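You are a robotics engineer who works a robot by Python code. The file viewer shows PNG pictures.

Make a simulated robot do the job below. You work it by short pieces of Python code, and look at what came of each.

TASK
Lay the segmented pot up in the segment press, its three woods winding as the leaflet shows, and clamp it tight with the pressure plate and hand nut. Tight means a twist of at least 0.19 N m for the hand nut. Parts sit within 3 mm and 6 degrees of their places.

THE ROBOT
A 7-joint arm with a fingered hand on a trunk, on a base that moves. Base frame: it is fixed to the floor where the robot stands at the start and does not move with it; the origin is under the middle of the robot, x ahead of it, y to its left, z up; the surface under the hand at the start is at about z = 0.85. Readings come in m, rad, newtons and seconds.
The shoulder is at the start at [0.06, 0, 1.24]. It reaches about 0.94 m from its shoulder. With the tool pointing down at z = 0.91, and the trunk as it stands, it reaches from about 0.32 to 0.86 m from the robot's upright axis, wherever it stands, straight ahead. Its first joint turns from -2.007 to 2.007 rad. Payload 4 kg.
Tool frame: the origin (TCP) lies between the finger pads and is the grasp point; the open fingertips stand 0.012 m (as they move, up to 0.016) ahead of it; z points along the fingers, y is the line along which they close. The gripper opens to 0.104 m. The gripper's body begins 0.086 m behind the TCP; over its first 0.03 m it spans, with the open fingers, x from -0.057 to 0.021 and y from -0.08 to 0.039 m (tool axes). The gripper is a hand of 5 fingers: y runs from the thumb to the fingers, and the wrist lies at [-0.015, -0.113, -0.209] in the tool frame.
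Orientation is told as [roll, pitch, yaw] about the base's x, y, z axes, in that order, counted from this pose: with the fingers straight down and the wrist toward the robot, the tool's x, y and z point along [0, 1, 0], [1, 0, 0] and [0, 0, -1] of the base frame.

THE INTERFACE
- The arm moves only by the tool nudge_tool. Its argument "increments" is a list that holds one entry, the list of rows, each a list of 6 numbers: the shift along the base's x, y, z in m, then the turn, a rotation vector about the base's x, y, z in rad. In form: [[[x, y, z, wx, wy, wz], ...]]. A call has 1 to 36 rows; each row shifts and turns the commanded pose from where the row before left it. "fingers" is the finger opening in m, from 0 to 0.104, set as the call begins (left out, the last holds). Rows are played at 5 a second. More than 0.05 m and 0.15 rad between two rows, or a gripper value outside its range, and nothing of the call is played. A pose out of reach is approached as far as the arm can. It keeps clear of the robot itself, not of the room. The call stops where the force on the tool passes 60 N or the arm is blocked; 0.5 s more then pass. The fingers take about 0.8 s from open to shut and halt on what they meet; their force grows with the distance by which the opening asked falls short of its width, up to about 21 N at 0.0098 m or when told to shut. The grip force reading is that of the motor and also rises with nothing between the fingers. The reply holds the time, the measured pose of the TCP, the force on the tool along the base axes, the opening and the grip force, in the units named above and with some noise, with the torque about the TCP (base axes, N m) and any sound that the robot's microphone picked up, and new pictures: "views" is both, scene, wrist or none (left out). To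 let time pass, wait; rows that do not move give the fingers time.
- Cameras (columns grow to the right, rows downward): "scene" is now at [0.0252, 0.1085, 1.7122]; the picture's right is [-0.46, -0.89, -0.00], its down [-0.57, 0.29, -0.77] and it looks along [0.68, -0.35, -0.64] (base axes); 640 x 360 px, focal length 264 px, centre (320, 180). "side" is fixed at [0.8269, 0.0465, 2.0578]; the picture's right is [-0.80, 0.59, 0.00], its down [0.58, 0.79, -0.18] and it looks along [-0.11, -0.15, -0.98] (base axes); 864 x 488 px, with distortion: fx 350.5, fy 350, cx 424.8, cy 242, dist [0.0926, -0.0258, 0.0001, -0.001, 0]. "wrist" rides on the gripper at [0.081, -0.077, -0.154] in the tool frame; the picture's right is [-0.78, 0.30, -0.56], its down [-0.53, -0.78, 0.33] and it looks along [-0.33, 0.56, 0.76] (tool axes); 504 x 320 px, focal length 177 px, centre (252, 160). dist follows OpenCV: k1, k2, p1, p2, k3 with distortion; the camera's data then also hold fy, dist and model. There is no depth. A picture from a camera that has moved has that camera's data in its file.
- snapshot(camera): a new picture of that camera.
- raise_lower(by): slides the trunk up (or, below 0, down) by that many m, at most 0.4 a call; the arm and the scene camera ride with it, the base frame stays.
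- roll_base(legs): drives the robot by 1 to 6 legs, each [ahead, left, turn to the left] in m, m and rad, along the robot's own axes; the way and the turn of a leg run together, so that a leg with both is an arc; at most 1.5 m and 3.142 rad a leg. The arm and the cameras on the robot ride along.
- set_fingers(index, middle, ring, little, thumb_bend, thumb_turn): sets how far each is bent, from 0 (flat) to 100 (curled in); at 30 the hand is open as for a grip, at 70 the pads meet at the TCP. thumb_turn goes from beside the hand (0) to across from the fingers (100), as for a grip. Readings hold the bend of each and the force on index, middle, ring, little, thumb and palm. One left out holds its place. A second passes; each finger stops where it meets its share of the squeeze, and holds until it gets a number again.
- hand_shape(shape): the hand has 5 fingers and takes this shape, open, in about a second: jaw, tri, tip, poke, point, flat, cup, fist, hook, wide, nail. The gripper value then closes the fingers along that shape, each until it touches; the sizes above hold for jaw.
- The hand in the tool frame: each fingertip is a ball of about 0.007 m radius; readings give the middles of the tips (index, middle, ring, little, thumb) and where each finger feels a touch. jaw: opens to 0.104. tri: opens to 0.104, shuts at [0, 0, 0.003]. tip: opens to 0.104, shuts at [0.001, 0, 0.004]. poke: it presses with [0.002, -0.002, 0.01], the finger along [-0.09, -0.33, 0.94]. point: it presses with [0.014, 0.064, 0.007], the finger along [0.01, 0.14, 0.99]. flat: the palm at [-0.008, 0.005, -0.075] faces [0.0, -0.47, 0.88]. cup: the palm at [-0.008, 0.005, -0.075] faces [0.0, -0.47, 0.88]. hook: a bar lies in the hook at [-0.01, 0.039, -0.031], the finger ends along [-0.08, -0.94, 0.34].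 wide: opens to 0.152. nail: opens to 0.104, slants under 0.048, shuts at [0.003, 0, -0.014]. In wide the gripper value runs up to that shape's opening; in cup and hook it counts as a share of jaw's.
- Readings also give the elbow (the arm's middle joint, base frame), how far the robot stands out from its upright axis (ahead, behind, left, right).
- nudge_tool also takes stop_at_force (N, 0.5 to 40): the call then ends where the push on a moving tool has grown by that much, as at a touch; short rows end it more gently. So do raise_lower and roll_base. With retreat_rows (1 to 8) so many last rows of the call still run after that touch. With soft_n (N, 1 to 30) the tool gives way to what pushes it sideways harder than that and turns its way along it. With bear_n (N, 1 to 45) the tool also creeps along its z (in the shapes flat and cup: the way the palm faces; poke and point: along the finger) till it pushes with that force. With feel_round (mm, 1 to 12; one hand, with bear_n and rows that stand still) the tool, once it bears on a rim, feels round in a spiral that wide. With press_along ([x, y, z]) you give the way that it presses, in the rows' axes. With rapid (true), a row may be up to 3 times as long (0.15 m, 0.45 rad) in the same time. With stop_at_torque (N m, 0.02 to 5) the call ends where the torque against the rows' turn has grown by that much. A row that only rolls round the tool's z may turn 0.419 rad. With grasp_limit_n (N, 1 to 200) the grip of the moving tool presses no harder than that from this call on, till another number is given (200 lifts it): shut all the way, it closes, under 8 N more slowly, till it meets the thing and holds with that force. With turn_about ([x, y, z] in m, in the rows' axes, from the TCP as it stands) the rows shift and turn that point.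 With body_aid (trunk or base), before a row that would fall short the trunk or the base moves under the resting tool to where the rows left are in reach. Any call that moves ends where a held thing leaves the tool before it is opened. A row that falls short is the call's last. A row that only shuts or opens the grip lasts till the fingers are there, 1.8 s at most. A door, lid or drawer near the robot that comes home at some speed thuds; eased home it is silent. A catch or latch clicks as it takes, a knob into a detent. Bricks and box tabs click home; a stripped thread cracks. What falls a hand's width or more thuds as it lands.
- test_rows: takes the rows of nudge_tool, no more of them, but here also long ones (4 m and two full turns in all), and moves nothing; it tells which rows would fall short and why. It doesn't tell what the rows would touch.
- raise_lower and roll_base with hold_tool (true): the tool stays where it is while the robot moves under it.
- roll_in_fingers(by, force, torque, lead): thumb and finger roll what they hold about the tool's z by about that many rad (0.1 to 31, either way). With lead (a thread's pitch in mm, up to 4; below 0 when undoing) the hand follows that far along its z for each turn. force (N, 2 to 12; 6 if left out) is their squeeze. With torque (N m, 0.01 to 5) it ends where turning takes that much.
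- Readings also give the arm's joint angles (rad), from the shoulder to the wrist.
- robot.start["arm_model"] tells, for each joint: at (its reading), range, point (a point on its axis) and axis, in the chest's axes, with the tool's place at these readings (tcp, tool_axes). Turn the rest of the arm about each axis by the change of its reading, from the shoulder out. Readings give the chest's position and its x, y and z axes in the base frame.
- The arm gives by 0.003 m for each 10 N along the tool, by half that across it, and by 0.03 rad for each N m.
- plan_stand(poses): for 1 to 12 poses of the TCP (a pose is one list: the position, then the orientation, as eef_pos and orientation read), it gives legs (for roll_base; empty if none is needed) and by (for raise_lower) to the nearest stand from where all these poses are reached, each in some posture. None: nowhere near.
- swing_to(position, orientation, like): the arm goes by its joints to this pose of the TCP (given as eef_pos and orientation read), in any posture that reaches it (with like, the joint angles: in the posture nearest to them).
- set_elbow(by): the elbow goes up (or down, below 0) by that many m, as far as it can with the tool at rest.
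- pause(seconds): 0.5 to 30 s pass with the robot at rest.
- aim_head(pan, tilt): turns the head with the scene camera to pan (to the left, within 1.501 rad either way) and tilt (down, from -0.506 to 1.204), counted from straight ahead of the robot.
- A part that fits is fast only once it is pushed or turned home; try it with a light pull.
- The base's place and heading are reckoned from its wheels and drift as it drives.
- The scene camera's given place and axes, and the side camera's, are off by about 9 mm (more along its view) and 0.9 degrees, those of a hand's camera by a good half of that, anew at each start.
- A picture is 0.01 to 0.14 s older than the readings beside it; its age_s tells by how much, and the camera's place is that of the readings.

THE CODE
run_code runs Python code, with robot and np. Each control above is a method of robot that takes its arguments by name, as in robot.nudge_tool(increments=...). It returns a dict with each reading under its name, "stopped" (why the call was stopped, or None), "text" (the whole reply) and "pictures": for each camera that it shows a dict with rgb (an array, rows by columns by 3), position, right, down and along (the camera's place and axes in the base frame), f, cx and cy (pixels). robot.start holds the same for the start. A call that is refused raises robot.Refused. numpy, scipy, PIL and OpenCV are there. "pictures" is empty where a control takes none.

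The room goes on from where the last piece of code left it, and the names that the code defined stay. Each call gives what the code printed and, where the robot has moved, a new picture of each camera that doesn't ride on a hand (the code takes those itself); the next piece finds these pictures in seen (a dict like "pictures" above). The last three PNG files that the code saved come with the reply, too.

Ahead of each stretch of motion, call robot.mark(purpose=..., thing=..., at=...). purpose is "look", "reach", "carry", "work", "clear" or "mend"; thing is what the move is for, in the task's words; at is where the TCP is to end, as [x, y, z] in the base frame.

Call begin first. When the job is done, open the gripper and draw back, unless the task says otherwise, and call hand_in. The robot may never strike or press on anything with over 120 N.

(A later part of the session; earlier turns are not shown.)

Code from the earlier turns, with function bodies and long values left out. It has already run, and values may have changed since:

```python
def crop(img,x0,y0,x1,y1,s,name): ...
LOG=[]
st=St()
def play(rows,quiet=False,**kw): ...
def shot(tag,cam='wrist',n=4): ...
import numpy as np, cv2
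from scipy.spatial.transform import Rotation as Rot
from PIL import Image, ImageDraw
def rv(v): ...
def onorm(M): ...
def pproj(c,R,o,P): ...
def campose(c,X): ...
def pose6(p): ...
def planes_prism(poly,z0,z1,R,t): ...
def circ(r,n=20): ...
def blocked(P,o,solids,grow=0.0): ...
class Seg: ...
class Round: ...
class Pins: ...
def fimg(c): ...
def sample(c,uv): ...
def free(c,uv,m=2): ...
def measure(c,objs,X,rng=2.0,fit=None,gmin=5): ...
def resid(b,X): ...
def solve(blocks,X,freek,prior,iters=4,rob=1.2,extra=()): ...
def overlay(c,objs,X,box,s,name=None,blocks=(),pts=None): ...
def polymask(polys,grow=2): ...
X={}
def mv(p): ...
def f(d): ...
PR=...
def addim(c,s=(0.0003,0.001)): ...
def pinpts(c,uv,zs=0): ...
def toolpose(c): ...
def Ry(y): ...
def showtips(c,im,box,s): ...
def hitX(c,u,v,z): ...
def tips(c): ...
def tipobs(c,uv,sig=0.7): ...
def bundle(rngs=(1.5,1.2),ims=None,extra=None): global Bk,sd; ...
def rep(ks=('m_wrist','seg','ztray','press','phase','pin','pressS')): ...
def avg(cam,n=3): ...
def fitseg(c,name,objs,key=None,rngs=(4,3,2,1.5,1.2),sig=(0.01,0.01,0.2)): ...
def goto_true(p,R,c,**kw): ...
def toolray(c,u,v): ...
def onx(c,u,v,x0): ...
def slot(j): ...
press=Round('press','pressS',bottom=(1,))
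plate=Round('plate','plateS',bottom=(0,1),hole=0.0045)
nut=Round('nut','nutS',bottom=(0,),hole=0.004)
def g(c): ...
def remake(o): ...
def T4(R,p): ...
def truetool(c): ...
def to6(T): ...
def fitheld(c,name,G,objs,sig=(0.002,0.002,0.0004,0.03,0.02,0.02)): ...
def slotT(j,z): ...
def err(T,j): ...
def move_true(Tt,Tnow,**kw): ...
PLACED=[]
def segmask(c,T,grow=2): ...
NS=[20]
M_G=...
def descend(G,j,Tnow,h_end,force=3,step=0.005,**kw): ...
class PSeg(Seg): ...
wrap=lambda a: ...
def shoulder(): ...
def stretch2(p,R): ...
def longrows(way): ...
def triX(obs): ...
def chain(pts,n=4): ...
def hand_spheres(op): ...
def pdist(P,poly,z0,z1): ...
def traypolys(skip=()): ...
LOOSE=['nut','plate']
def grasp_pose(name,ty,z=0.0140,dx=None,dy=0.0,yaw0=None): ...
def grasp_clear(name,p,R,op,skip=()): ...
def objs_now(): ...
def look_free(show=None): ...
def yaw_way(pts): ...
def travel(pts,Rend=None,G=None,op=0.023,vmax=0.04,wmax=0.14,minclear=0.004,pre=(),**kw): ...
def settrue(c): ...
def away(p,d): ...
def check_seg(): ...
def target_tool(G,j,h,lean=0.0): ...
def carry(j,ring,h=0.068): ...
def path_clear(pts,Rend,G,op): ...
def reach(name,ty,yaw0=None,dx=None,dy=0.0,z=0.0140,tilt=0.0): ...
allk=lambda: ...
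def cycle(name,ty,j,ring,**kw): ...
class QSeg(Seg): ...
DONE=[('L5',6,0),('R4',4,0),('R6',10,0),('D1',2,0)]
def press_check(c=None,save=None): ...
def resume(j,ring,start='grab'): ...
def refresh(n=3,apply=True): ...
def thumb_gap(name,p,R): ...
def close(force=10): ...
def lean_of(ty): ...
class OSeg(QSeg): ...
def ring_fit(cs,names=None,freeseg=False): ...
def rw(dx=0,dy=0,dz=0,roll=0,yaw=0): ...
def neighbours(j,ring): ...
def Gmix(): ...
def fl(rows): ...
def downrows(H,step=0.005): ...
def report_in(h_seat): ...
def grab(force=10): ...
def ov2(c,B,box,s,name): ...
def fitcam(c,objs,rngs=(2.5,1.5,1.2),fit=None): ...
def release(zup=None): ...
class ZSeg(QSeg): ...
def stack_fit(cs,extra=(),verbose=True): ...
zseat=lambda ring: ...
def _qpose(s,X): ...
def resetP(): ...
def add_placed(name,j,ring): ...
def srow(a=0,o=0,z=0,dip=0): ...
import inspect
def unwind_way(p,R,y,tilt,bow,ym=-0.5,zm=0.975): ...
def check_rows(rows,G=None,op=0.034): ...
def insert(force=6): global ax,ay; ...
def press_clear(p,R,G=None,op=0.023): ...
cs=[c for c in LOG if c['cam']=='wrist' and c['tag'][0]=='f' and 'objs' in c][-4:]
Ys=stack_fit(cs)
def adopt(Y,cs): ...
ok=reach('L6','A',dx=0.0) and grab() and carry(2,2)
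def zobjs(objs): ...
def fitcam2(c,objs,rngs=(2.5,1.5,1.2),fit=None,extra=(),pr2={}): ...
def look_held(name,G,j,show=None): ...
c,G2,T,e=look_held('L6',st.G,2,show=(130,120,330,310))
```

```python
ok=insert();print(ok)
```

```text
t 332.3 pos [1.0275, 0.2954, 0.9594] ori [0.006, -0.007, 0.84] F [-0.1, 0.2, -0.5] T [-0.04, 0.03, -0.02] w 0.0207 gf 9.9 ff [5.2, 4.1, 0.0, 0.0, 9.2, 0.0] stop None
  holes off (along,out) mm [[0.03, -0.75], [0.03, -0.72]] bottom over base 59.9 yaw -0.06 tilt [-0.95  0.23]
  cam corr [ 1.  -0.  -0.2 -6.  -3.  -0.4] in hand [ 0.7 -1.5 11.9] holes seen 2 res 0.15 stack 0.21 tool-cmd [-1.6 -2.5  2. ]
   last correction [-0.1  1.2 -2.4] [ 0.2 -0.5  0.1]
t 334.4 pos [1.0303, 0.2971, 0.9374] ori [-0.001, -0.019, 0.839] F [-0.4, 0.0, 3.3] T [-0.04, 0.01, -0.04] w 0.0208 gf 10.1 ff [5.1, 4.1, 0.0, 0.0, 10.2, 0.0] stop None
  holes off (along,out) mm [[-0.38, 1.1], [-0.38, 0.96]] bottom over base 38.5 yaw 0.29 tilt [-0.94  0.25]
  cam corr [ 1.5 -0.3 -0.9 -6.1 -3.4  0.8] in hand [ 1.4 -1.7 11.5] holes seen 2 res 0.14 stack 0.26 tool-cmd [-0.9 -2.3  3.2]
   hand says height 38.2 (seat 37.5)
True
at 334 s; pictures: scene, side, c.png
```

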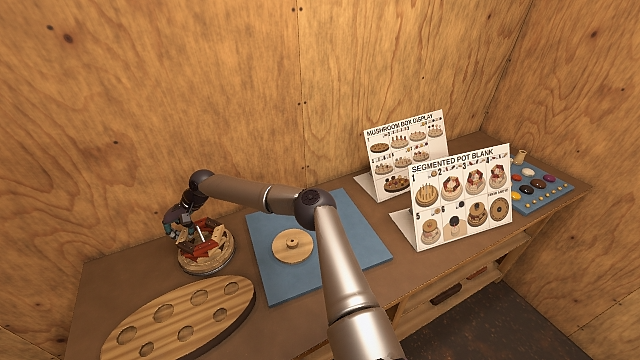

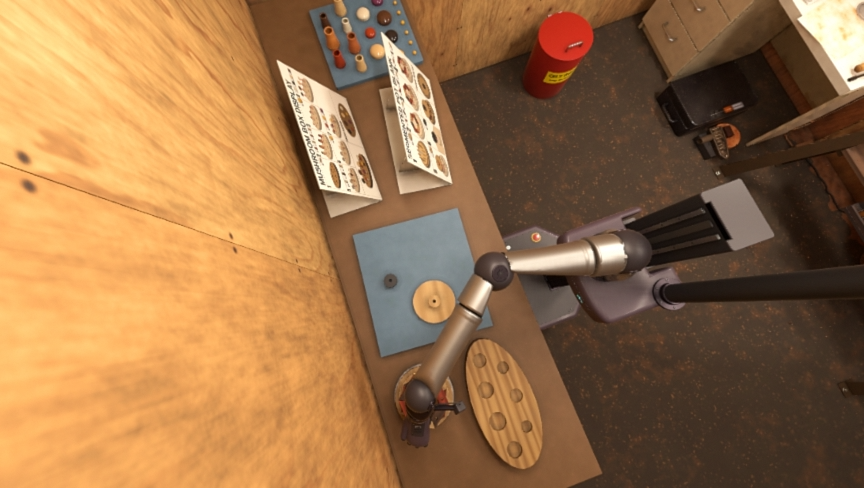

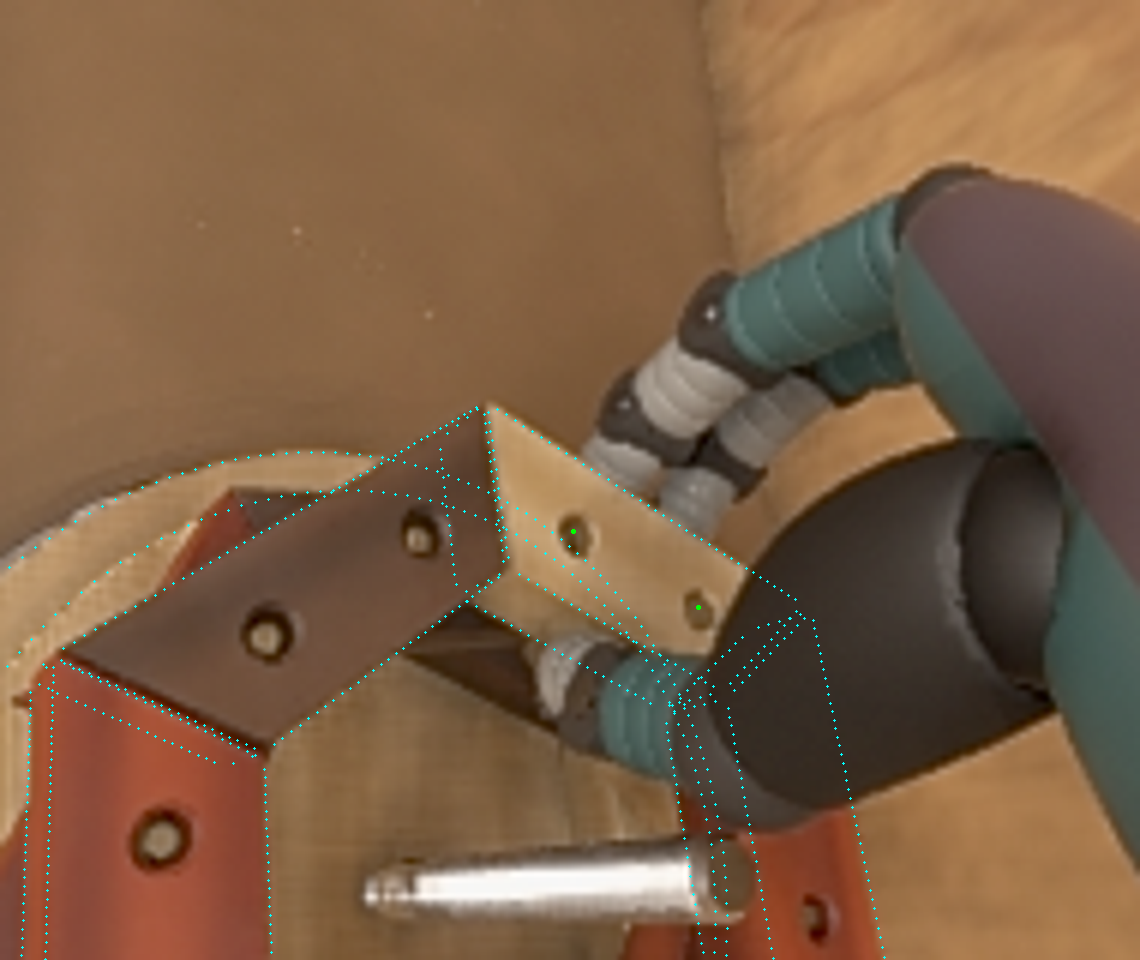

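```python
print(release())
cs=[c for c in LOG if c['cam']=='wrist' and c['tag'][0]=='f' and 'objs' in c][-5:]
Ys=stack_fit(cs)
c=st.c;crop(g(c)['rgb'].astype(np.uint8),90,120,310,320,6,'a.png')
for o in (press,plate,nut): print(o.name,o.__dict__)
print({k:np.round(v,4) for k,v in X.items() if k[0] not in 'nPOZ' or k=='nut'})
```

```text
t 336.0 pos [1.0302, 0.2969, 1.0005] ori [-0.001, -0.021, 0.839] F [0.6, 0.1, -0.3] T [0.01, 0.04, -0.02] w 0.0343 gf 0.0 ff [0.0, 0.1, 0.0, 0.1, 0.0, 0.0] stop None
   placed off mm/deg [-0.1  0.6  1.1  0.1 -0.7  0.3] res 0.11 pts 75
True
('L5', 6, 0) [-0.3 -0.2  2.3 -0.3 -0.  -0.5] z+- 0.4
('R4', 4, 0) [-0.4  0.1  1.5  0.5 -0.1  0. ] z+- 0.4
('R6', 10, 0) [-0.5 -0.1  1.  -0.5 -0.2  0.3] z+- 0.7
('D1', 2, 0) [ 0.4  0.3  1.3 -0.2 -0.1  0.2] z+- 0.3
('L1', 0, 0) [ 0.1 -0.1  0.8  0.6 -0.   0.6] z+- 0.6
('D3', 8, 0) [ 0.6 -0.1  1.3  0.  -0.1 -1.3] z+- 0.4
('D2', 3, 1) [ 0.6  0.6  1.6  0.1 -0.  -0. ] z+- 0.2
('L2', 1, 1) [-0.   0.   1.7 -0.5 -0.   1. ] z+- 0.2
('R1', 11, 1) [-0.7 -0.2  1.8 -0.2 -0.4  0.1] z+- 0.4
('D4', 9, 1) [-0.   0.1  1.3 -0.2  0.5 -0.5] z+- 0.4
('L3', 7, 1) [-0.  -0.2  2.2 -1.1 -0.2 -0.8] z+- 0.2
('R3', 5, 1) [-1.   0.4  1.2 -0.   0.3 -0.2] z+- 0.4
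('R2', 6, 2) [-0.3  0.2  2.4  0.4  0.5 -0.8] z+- 0.2
('D5', 4, 2) [ 0.   0.4  2.1  0.1 -0.3  0.4] z+- 0.2
('L4', 8, 2) [ 0.6  0.   1.8 -0.2 -0.4 -0.4] z+- 0.2
('D6', 10, 2) [ 0.9  0.2  1.3 -0.9  0.8  0.3] z+- 0.4
('R5', 0, 2) [-0.3 -0.   2.1  0.4 -0.1 -0.4] z+- 0.6
('L6', 2, 2) [-0.3  0.6  2.3 -0.4 -0.1  0.2] z+- 0.9
press [-0.3  0.1 -0.1] phase [-0.0233] []
press {'name': 'press', 'key': 'press', 'shape': 'pressS', 'keys': ['press', 'pressS'], 'bottom': (1,), 'hole_r': None}
plate {'name': 'plate', 'key': 'plate', 'shape': 'plateS', 'keys': ['plate', 'plateS'], 'bottom': (0, 1), 'hole_r': 0.0045}
nut {'name': 'nut', 'key': 'nut', 'shape': 'nutS', 'keys': ['nut', 'nutS'], 'bottom': (0,), 'hole_r': 0.004}
{'seg': array([0.0125, 0.0122, 0.0297, 0.0181, 0.014 ]), 'ztray': array([0.8685]), 'L1': array([0.9676, 0.0638, 0.8817]), 'L2': array([0.9252, 0.0376, 1.3023]), 'R1': array([ 0.9297, -0.0177, -1.9884]), 'D1': array([ 0.9234, -0.0882, -0.5721]), 'D2': array([ 0.894 , -0.2023, -0.3876]), 'R2': array([ 0.8552, -0.1729,  2.8458]), 'R3': array([ 0.8355, -0.2699,  1.1286]), 'R4': array([ 0.7829, -0.0871,  3.0137]), 'L3': array([ 0.7604, -0.212 ,  2.5616]), 'D3': array([ 0.7387, -0.0932,  2.8307]), 'L4': array([ 0.7093, -0.182 ,  2.7593]), 'D4': array([ 0.6956, -0.0843,  2.7095]), 'R5': array([ 0.6638, -0.1642,  2.7105]), 'D5': array([ 0.657 , -0.051 ,  2.7472]), 'D6': array([ 0.6189, -0.0125, -0.2835]), 'R6': array([ 0.5877, -0.1493, -2.1688]), 'L6': array([0.6626, 0.0642, 2.0503]), 'press': array([0.9923, 0.2547, 0.8881]), 'phase': array([0.0682]), 'pin': array([0.054 , 0.0028, 0.0547, 0.004 , 0.099 ]), 'pressS': array([ 0.0897, -0.022 , -0.0106,  0.0777, -0.0105, -0.    ]), 'plate': array([0.7905, 0.0408, 0.8686]), 'plateS': array([0.0696, 0.    , 0.0112, 0.0196, 0.0112, 0.0306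]), 'nut': array([ 0.8659, -0.1007,  0.8685]), 'm_wrist': array([-0.0015,  0.0072, -0.0027,  0.0026, -0.0035,  0.0019]), 'm_side': array([-0.0032, -0.0038, -0.0029,  0.0028, -0.0007,  0.0057]), 'm_scene': array([0., 0., 0., 0., 0., 0.]), 'odo0': array([0.0031, 0.0036, 0.0008]), 'odo1': array([ 0.0001, -0.0003, -0.0003]), 'L5old': array([0.6869, 0.1559, 2.7619]), 'L5mid': array([0.6894, 0.1381, 2.8118]), 'L5pick': array([0.6912, 0.1266, 2.8212]), 'L5g': array([0.6893, 0.127 , 2.8325]), 'holez': array([0.0003]), 'H': array([ 1.027 ,  0.295 ,  0.9266,  0.8587, -0.0095,  0.0141]), 'D3old': array([ 0.7322, -0.0908,  2.7883])}
at 336 s; pictures: scene, side, c.png, a.png
```

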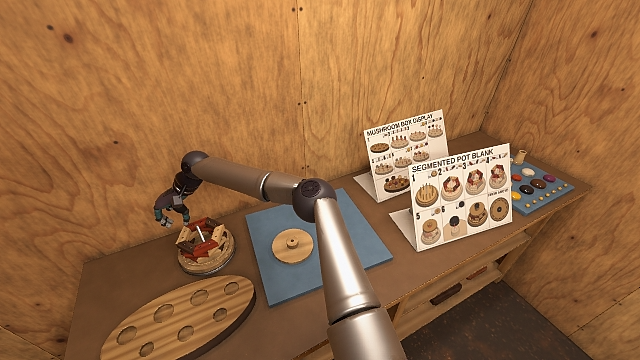

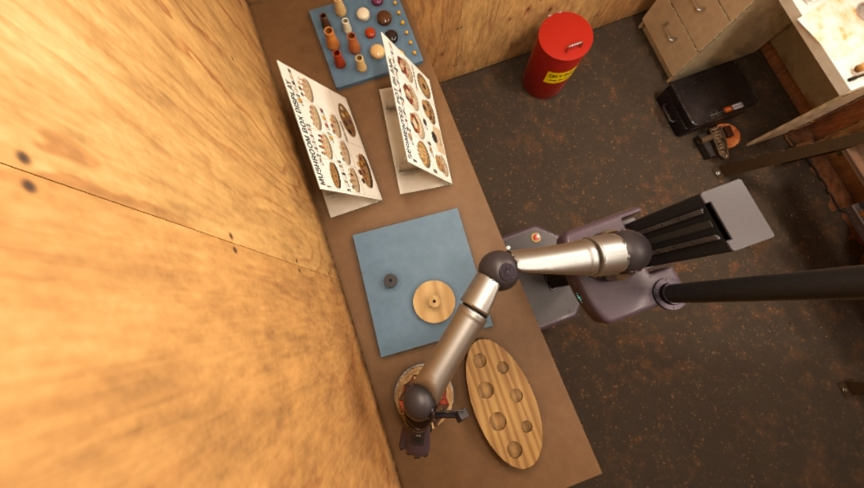

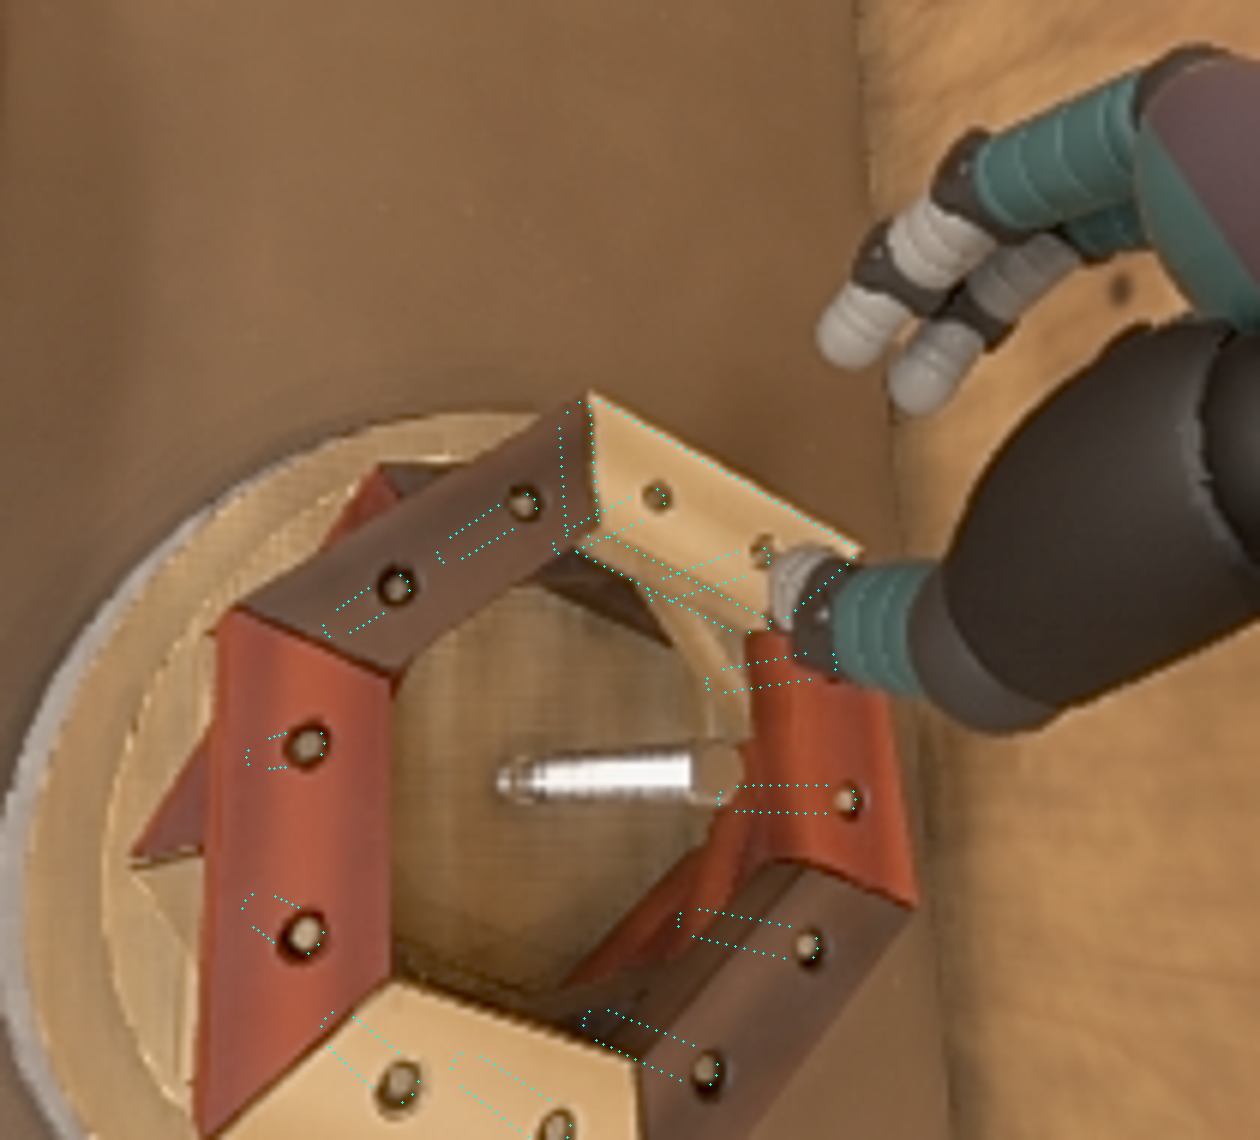

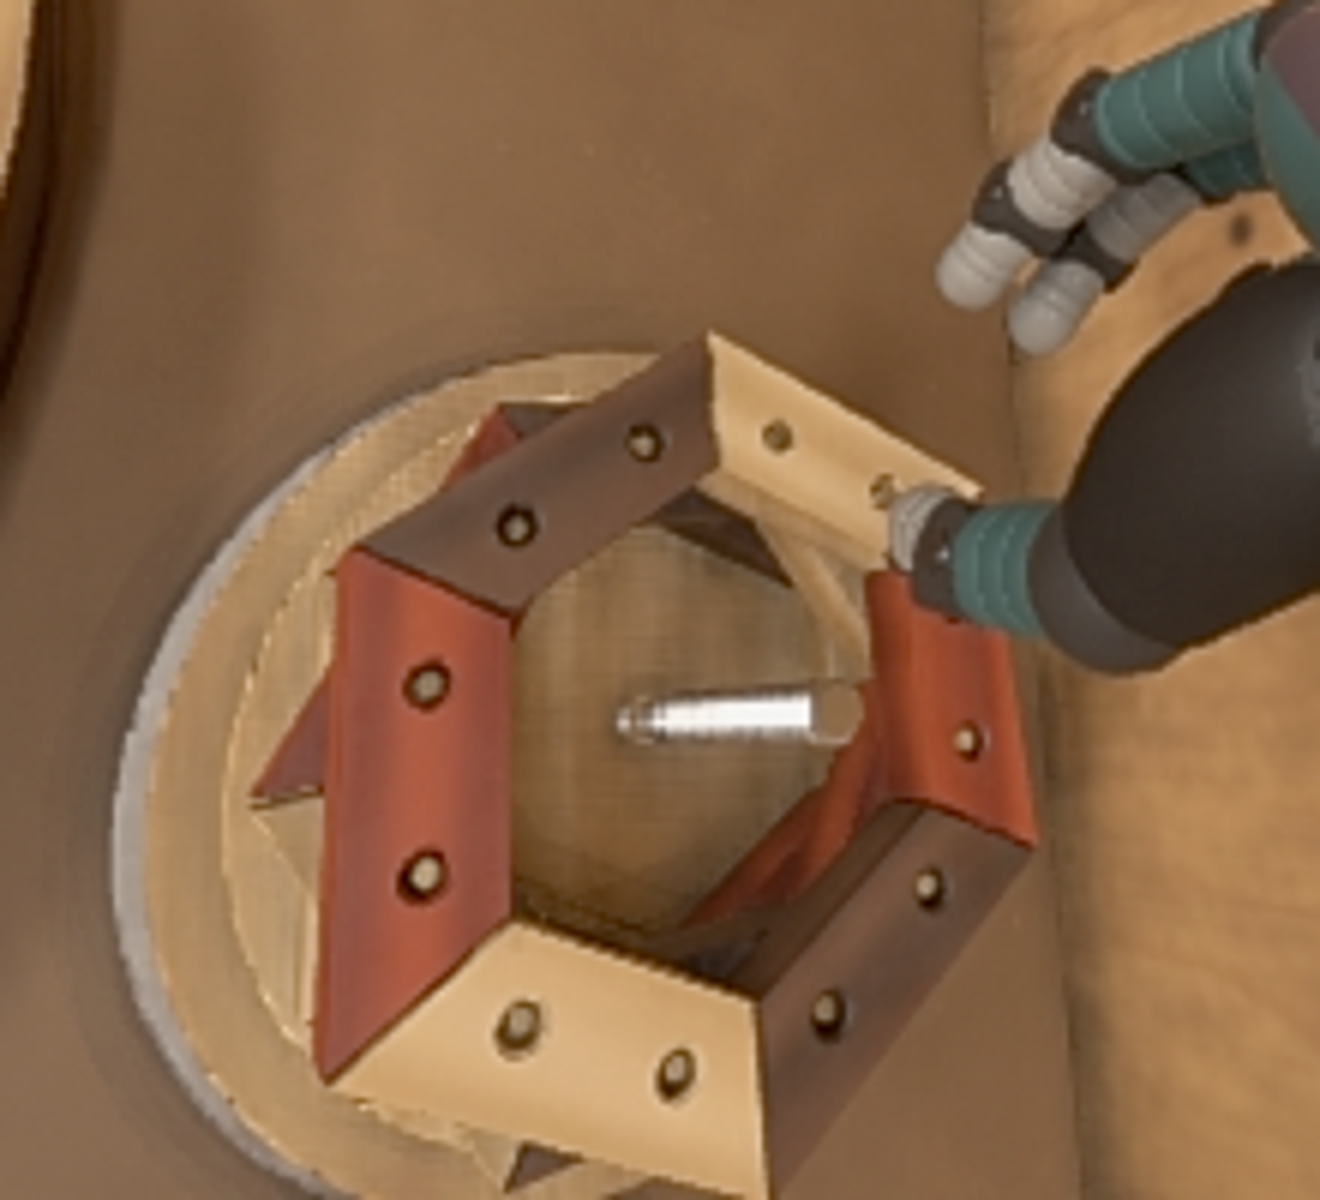

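```python
adopt(Ys,cs)
for d in DONE: X['Z'+d[0]]=Ys['Z'+d[0]].copy()
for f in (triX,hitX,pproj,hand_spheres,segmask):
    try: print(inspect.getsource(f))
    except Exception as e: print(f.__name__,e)
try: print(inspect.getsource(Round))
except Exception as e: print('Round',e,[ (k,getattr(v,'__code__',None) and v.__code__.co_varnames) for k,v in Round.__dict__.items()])
print([c['tag'] for c in cs],X['nutS'])
```

```text
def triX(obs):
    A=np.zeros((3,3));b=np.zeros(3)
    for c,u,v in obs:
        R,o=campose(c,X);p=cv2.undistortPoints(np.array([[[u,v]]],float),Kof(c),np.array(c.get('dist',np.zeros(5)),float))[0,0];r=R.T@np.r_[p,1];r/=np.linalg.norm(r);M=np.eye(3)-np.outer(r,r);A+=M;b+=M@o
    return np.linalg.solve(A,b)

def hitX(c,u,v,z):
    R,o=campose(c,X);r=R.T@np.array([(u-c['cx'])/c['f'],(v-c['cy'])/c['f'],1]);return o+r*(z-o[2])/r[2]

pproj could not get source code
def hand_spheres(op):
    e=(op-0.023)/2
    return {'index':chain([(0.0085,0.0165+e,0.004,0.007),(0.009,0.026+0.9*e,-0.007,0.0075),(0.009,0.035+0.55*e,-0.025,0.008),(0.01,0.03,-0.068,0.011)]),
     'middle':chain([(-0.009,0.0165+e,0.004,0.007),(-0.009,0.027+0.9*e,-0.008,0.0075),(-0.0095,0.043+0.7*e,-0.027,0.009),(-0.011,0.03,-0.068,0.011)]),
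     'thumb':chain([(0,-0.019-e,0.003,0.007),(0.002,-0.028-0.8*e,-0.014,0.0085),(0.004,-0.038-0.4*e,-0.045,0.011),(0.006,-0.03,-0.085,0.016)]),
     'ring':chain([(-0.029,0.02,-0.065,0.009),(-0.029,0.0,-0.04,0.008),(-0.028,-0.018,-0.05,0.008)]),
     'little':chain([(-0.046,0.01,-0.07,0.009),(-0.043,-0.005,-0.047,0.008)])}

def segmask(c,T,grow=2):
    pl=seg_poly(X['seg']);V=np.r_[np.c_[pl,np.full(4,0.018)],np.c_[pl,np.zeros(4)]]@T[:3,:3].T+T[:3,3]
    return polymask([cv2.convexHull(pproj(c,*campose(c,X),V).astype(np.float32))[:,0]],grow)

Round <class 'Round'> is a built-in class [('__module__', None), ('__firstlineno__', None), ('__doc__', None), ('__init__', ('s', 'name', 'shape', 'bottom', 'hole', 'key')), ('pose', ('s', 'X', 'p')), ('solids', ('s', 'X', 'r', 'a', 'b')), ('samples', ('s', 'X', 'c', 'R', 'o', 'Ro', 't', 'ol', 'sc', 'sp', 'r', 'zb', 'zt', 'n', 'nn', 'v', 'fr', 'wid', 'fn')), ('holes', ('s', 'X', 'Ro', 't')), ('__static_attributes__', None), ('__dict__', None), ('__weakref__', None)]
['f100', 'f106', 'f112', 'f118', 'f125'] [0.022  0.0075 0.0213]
at 336 s; pictures: none, as the robot has not moved
```

```python
obs=[(cs[2],229.5,236.3),(cs[3],226.2,236.0),(cs[4],229.0,238.2)]
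rt=triX(obs);print('rod top',rt,'rel press',np.round((rt-X['press'])*1000,1))
for c,u,v in obs: print(np.round(pproj(c,*campose(c,X),rt[None])[0]-[u,v],2))
X['rodtop']=rt
# best views of nut and plate
def best(P,n=6,minel=0):
    out=[]
    for c in LOG:
        if c['cam']!='wrist' or 'n_'+c['tag'] not in X: continue
        R,o=campose(c,X);q=R@(P-o)
        if q[2]<0.05: continue
        u,v=pproj(c,R,o,P[None])[0]
        if 25<u<480 and 25<v<295 and not (c.get('mask') is not None and c['mask'][int(v),int(u)]): out.append((q[2],c['tag'],u,v,np.degrees(np.arcsin((o-P)[2]/np.linalg.norm(o-P))),c))
    return sorted(out,key=lambda a:a[0])
bn=best(X['nut']+[0,0,0.012]);print([(round(a[0],3),a[1],round(a[4])) for a in bn])
sel=bn[:4]+sorted(bn,key=lambda a:a[4])[:4]
W=Image.new('RGB',(1280,640))
for i,a in enumerate(sel):
    h=int(177*0.035/a[0]);im=Image.fromarray(g(a[5])['rgb'].astype(np.uint8)).crop((int(a[2])-h,int(a[3])-h,int(a[2])+h,int(a[3])+h)).resize((320,320),Image.BICUBIC);W.paste(im,(i%4*320,i//4*320))
W.save('a.png')
bp=best(X['plate']+[0,0,0.02]);sel=bp[:4]+sorted(bp,key=lambda a:a[4])[:4]
W=Image.new('RGB',(1280,640))
for i,a in enumerate(sel):
    h=int(177*0.05/a[0]);im=Image.fromarray(g(a[5])['rgb'].astype(np.uint8)).crop((int(a[2])-h,int(a[3])-h,int(a[2])+h,int(a[3])+h)).resize((320,320),Image.BICUBIC);W.paste(im,(i%4*320,i//4*320))
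W.save('b.png')
```

```text
rod top [0.9925 0.2552 0.9856] rel press [ 0.5  0.4 97.6]
[-0.34  0.34]
[-0.24  0.37]
[0.56 0.42]
[(np.float64(0.127), 'g58', 83), (np.float64(0.154), 'g79', 49), (np.float64(0.156), 'p57', 83), (np.float64(0.16), 'g90', 65), (np.float64(0.178), 'p78', 55), (np.float64(0.181), 'g37', 50), (np.float64(0.186), 'p89', 69), (np.float64(0.206), 'p36', 56), (np.float64(0.211), 'g102', 37), (np.float64(0.237), 'p101', 43), (np.float64(0.249), 'g47', 36), (np.float64(0.257), 'g74', 32), (np.float64(0.275), 'p46', 41), (np.float64(0.287), 'p73', 37), (np.float64(0.294), 'g95', 28), (np.float64(0.321), 'p94', 32), (np.float64(0.339), 'g108', 23), (np.float64(0.365), 'p107', 28), (np.float64(0.37), 'h21', 27), (np.float64(0.378), 'w8', 21), (np.float64(0.382), 'h91', 28), (np.float64(0.382), 'w9', 28), (np.float64(0.383), 'w7', 21), (np.float64(0.389), 'f93', 29), (np.float64(0.39), 'f25', 29), (np.float64(0.493), 'h29', 19), (np.float64(0.557), 'w5', 40), (np.float64(0.592), 'w0', 33), (np.float64(0.632), 'w4', 47), (np.float64(0.71), 'w2', 39)]
at 336 s; pictures: a.png, b.png
```

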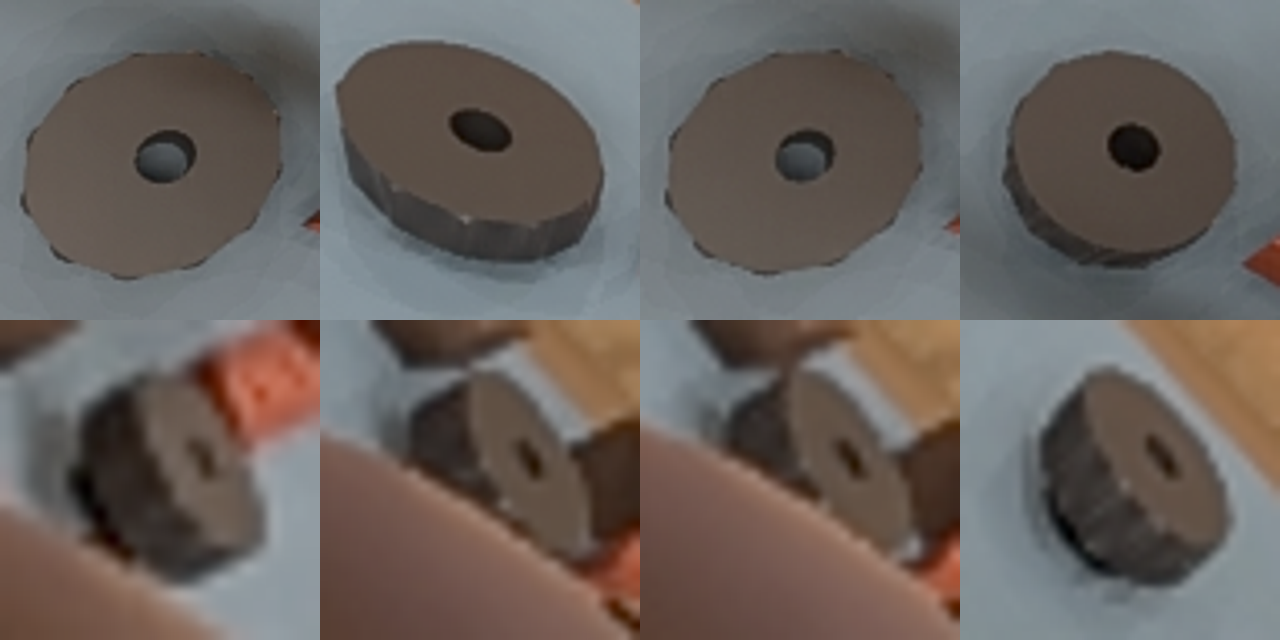

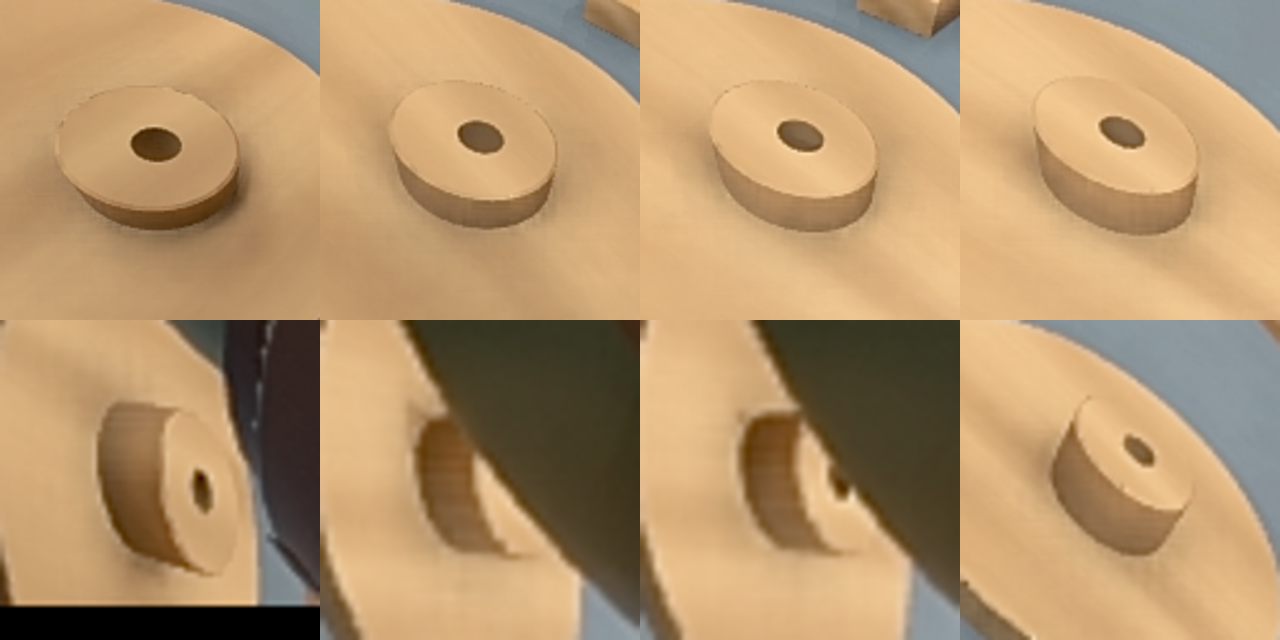

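```python
X['pin'][4]=0.0976
YP=0.45;pg=np.r_[X['plate'][:2],X['ztray'][0]+0.0255]-Ry(YP)@[0,-0.0005,0]
robot.mark(purpose='reach',thing='pressure plate',at=[float(v) for v in pg])
p0=st.true[:3,3];dv=pg[:2]-p0[:2];L=np.linalg.norm(dv);dv/=L
pts=[(np.r_[p0[:2]+dv*0.008,1.016],st.yaw),(np.r_[p0[:2]+dv*0.04,1.02],st.yaw-0.04),(np.r_[p0[:2]+dv*0.12,1.018],st.yaw-0.14),(np.r_[pg[:2]-dv*0.02,0.955],YP+0.02),(np.r_[pg[:2],0.925],YP)]
r=travel(pts,op=0.056,minclear=0.008,fingers=0.056);print(r['joint angles'],r['fingertips'] if 'fingertips' in r else r.keys())
NS[0]+=1;c=shot('q%d'%NS[0]);addim(c,(0.0008,0.002))
overlay(g(c),[plate],X,(130,60,400,310),4,'a.png')
```

```text
rows 11 press clearance 14.5 mm max u 0.930 every row is in reach
t 339.5 pos [0.7934, 0.044, 0.9253] ori [0.001, -0.002, 0.449] F [0.3, 0.5, -0.1] T [0.02, 0.02, -0.01] w 0.0537 gf 0.0 ff [0.0, 0.0, 0.1, 0.0, 0.0, 0.0] stop None
[1.126, 1.211, 1.239, 1.756, -1.004, 0.578, -0.396] [[0.0093, 0.036, 0.0044], [-0.0079, 0.0348, 0.0043], [-0.0249, -0.0066, -0.0554], [-0.0364, -0.0079, -0.062], [-0.0001, -0.036, 0.0029]]
at 340 s; pictures: scene, side, a.png
```

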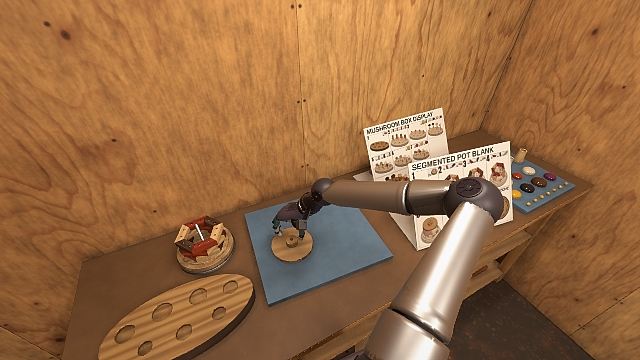

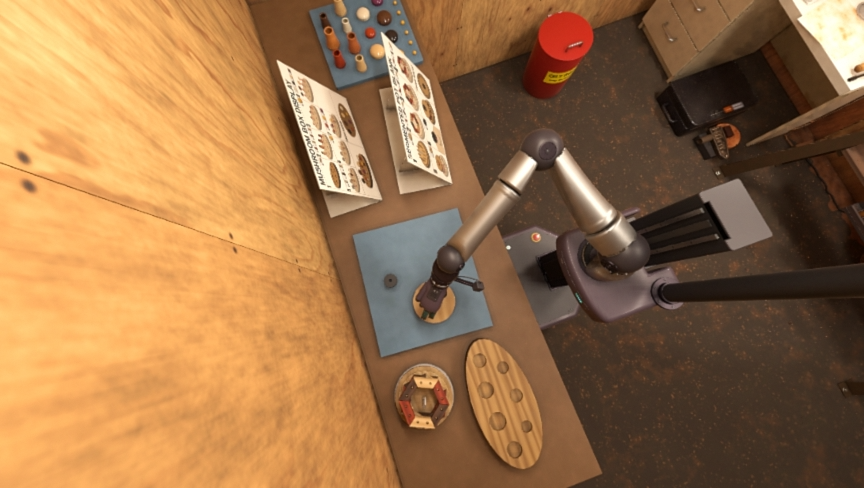

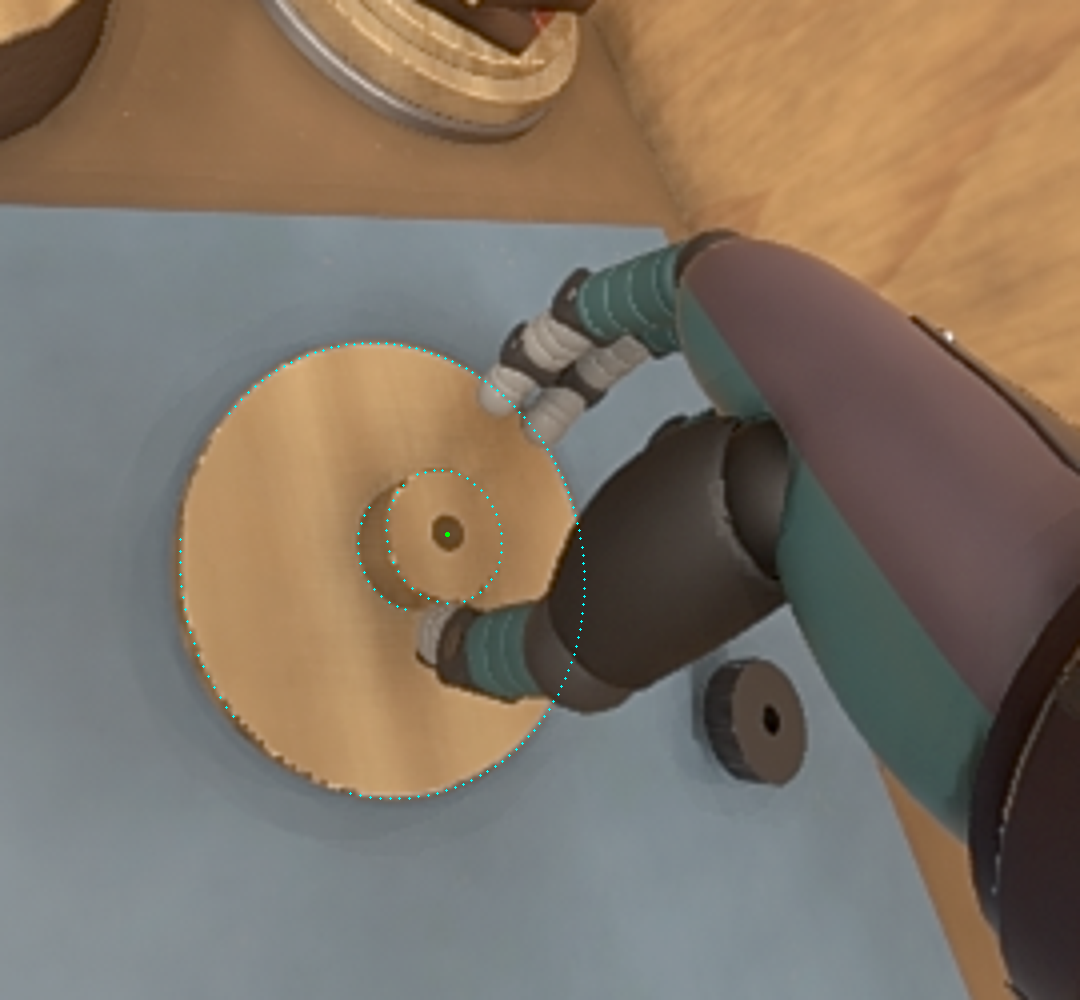

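```python
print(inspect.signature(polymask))
def cp(P,x0,y0,s): return np.array(P,float)/s+[x0,y0]
P56=cp([(470,395),(500,335),(555,275),(665,235),(740,220),(830,255),(920,305),(1080,410),(1500,600),(1500,1040),(985,1040),(965,850),(870,770),(775,620),(640,700),(590,722),(500,712),(430,685),(408,650),(415,605),(470,595),(535,590),(565,510),(600,470),(640,435),(560,455),(520,445),(520,425),(480,420)],130,60,4)
M_56=polymask([P56],1);c['mask']=M_56;c['objs']=objs_now();B=fitcam2(c,c['objs']);settrue(c);st.c=c
print('cam corr',np.round(X['n_'+c['tag']]*1000,1),'res',np.median(np.abs(np.concatenate([resid(b,X) for b in B]))),'true',st.true[:3,3],'target',pg)
d=pg-st.true[:3,3];w=Rot.from_matrix(Ry(YP)@st.true[:3,:3].T).as_rotvec();print(d,w)
assert np.linalg.norm(d[:2])<0.006
rows=[[d[0]*.6,d[1]*.6,d[2]*.3,*(w*.6)],[d[0]*.4,d[1]*.4,d[2]*.3,*(w*.4)],[0,0,d[2]*.22,0,0,0],[0,0,d[2]*.18,0,0,0]]
r=play(fl(rows),stop_at_force=5)
if not r['stopped'] and max(r['finger forces'])<2:
    r=play([[0.]*6],fingers=0.0,grasp_limit_n=12);print(r.get('touch'),r['fingertips'])
NS[0]+=1;c=shot('q%d'%NS[0]);addim(c,(0.0008,0.002))
overlay(g(c),[plate],X,(130,60,400,310),4,'a.png')
```

```text
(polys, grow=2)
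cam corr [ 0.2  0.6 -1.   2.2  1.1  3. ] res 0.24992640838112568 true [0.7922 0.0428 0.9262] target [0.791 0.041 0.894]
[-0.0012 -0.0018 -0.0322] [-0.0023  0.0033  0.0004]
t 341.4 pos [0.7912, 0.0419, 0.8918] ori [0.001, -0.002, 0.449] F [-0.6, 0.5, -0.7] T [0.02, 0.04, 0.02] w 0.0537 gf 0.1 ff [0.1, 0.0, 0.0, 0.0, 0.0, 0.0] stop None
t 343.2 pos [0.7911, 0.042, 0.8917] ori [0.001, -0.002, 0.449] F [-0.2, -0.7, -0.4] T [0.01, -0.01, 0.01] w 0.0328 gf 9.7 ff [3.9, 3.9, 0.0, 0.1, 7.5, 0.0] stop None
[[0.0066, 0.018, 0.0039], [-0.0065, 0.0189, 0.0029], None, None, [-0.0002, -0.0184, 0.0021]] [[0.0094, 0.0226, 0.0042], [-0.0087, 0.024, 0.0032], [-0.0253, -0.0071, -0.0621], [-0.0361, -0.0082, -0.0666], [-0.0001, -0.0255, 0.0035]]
at 343 s; pictures: scene, side, a.png
```

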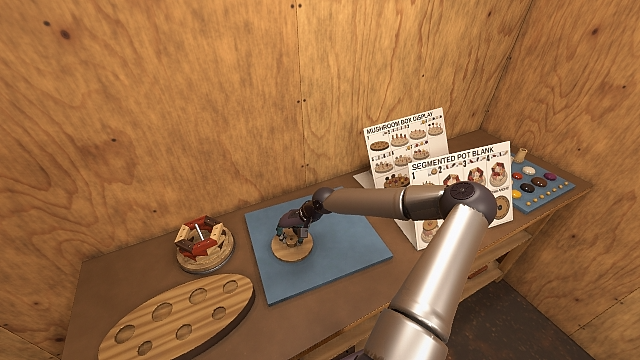

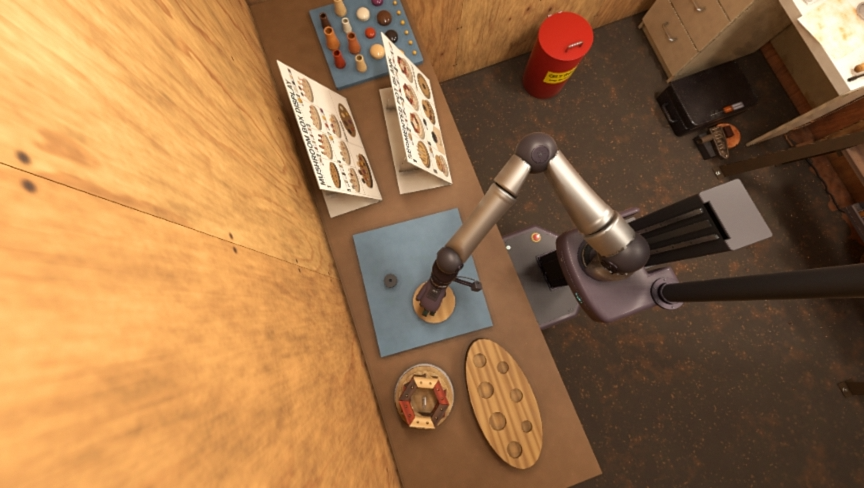

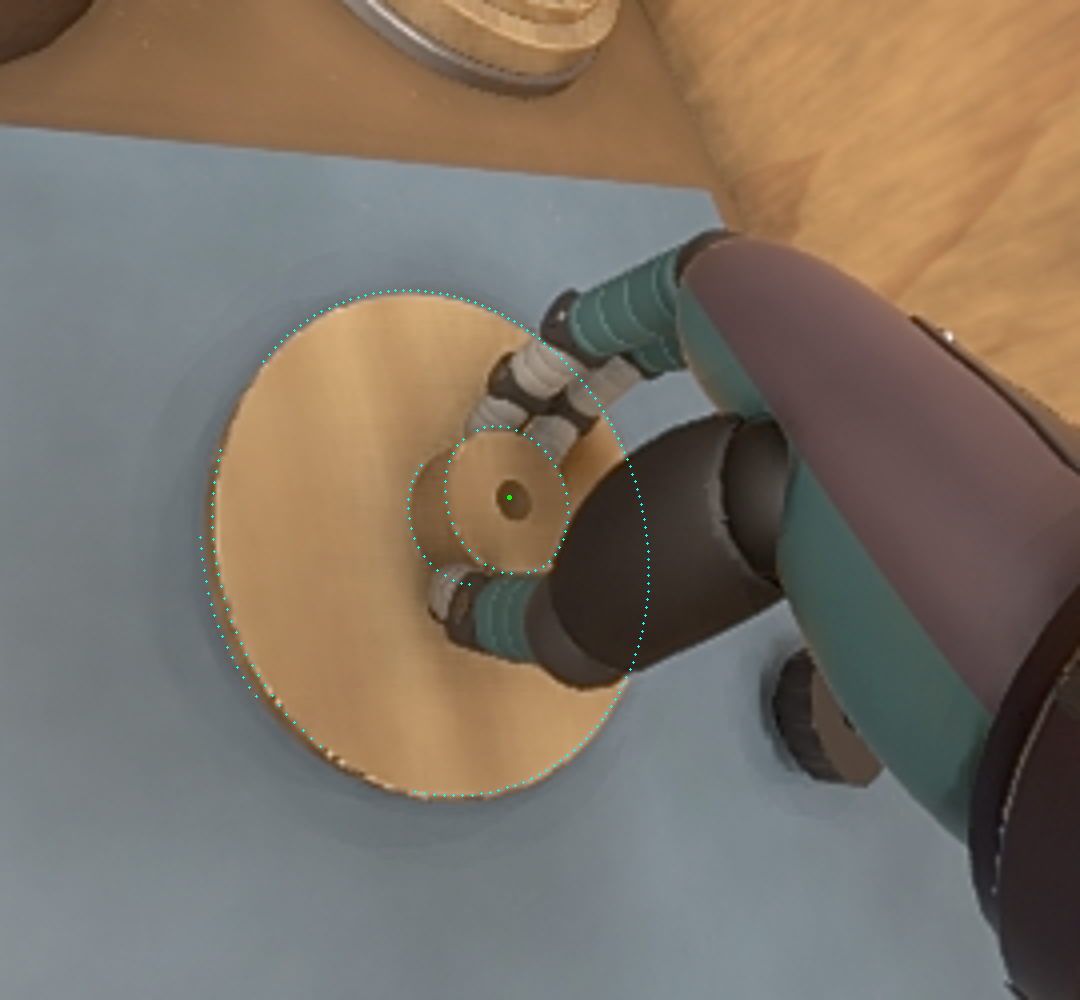

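```python
class HRound(Round):
    def pose(s,X): p=X[s.key];return rv([p[3],p[4],0]),p[:3]
def mkH(o,key):
    h=HRound.__new__(HRound);h.__dict__.update(o.__dict__);h.key=key;h.keys=[key,o.shape];return h
Hplate=mkH(plate,'HP');Hnut=mkH(nut,'HN')
def to5(T):
    z=T[:3,2];a=np.cross([0,0,1],z);n=np.linalg.norm(a);return np.r_[T[:3,3],(a/n*np.arcsin(n))[:2] if n>1e-9 else [0,0]]
def fitround(c,H,T0,sig,rngs=(3,2,1.5,1.2)):
    X[H.key]=to5(T0);m=X[H.key].copy()
    for rng in rngs:
        B=measure(c,[H],X,rng);s=solve(B,X,[H.key],{H.key:(m,sig)},iters=2,rob=1.5)
    return T4(*H.pose(X)),np.median(np.abs(np.concatenate([resid(b,X) for b in B]))),s[H.key],B
P33=cp([(460,440),(485,370),(540,305),(665,240),(740,220),(830,255),(920,305),(1080,410),(1500,600),(1500,1040),(985,1040),(965,850),(870,770),(775,620),(640,685),(585,700),(520,675),(440,650),(420,610),(432,560),(480,562),(540,565),(560,510),(600,465),(640,435),(610,425),(570,468),(520,432)],130,60,4)
M_P=polymask([P33],1);c['mask']=M_P;c['objs']=objs_now();B=fitcam2(c,c['objs']);settrue(c);st.c=c
T,e,s,B=fitround(c,Hplate,T4(np.eye(3),X['plate']),[0.002,0.002,0.0005,0.003,0.003]);st.G=np.linalg.inv(st.true)@T
print('cam corr',np.round(X['n_'+c['tag']]*1000,1),'in hand',np.round(st.G[:3,3]*1000,1),'res',e,np.round(s*1000,2))
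LOOSE.remove('plate')
def round_target(G,zb,yaw,xy=None):
    """tool pose that holds the round part upright on the rod's axis, its underside at zb"""
    R=Ry(yaw);z=R@G[:3,2];a=np.cross(z,[0,0,1]);R=rv(a)@R
    return T4(R,np.r_[X['rodtop'][:2] if xy is None else xy,zb]-R@G[:3,3])
zr=X['rodtop'][2];Tt=round_target(st.G,zr+0.009,YP);p=Tt[:3,3];p0=st.true[:3,3];dv=p[:2]-p0[:2];L=np.linalg.norm(dv);dv/=L
robot.mark(purpose='carry',thing='pressure plate',at=[float(p[0]),float(p[1]),float(p[2]-0.0506)])
pts=[(p0+[0,0,0.02],YP),(np.r_[p0[:2]+dv*0.02,p0[2]+0.055],YP),(np.r_[p[:2]-dv*0.19,p[2]-0.018],YP),(np.r_[p[:2]-dv*0.125,p[2]+0.008],YP),(np.r_[p[:2]-dv*0.02,p[2]+0.008],YP),(p,YP)]
r=travel(pts,Rend=Tt[:3,:3],op=0.034,vmax=0.035)
def roundmask(c,T,S,grow=3):
    out=[]
    for rr,zb,zt in np.reshape(S,(-1,3)):
        a=np.linspace(0,2*np.pi,40);Vv=np.r_[np.c_[rr*np.cos(a),rr*np.sin(a),np.full(40,zb)],np.c_[rr*np.cos(a),rr*np.sin(a),np.full(40,zt)]]@T[:3,:3].T+T[:3,3]
        out.append(cv2.convexHull(pproj(c,*campose(c,X),Vv).astype(np.float32))[:,0])
    return polymask(out,grow)
def look_round(H,M,sig,show=(110,80,340,310),scale=5):
    NS[0]+=1;c=shot('r%d'%NS[0]);addim(c,(0.0008,0.002));c['mask']=M|roundmask(c,truetool(c)@st.G,X[H.shape]);c['objs']=objs_now()
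    B0=fitcam2(c,c['objs']);settrue(c);st.c=c;ch=dict(c);ch['mask']=M
    T,e,s,B=fitround(ch,H,st.true@st.G,sig);st.G2=np.linalg.inv(st.true)@T;z=T[:3,2]
    print('  cam corr',np.round(X['n_'+c['tag']]*1000,1),'stack res %.2f n %d'%(np.median(np.abs(np.concatenate([resid(b,X) for b in B0]))),sum(len(b['pt']) for b in B0)),'in hand',np.round(st.G2[:3,3]*1000,1),'res %.2f'%e,np.round(s*1000,1))
    print('  underside off rod top mm',np.round((T[:3,3]-X['rodtop'])*1000,1),'axis lean deg',np.round(np.degrees(z[:2]),1),'tool-cmd',np.round((st.true[:3,3]-st.p)*1000,1))
    if show: overlay(g(c),[press,H]+[o for o in zobjs(PLACED) if o.name in [d[0] for d in DONE if d[2]==2]],X,show,scale,'a.png')
    return T
T=look_round(Hplate,M_P,[0.002,0.002,0.001,0.03,0.03])
```

```text
cam corr [ 0.2 -0.4 -0.6  2.8 -1.9  2.3] in hand [-0.5 -0.4 24.4] res 0.17128547978719977 [0.1  0.07 0.15 2.17 2.38]
  rows 12 press clearance 27.1 mm max u 0.928 every row is in reach
t 347.0 pos [0.9931, 0.2551, 1.018] ori [-0.006, 0.0, 0.451] F [0.3, -0.5, -1.0] T [0.0, 0.0, -0.01] w 0.0323 gf 12.2 ff [5.1, 5.0, 0.0, 0.1, 9.8, 0.0] stop None
  cam corr [ 0.4  0.4 -0.4 -2.5  0.7 -0.9] stack res 0.18 n 226 in hand [-0.9 -0.3 24.4] res 0.13 [0.1 0.1 0.2 3.3 4.8]
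  underside off rod top mm [-0.3 -2.5  9.3] axis lean deg [-0.3  0.4] tool-cmd [-1.2 -2.   1.8]
at 347 s; pictures: scene, side, a.png
```

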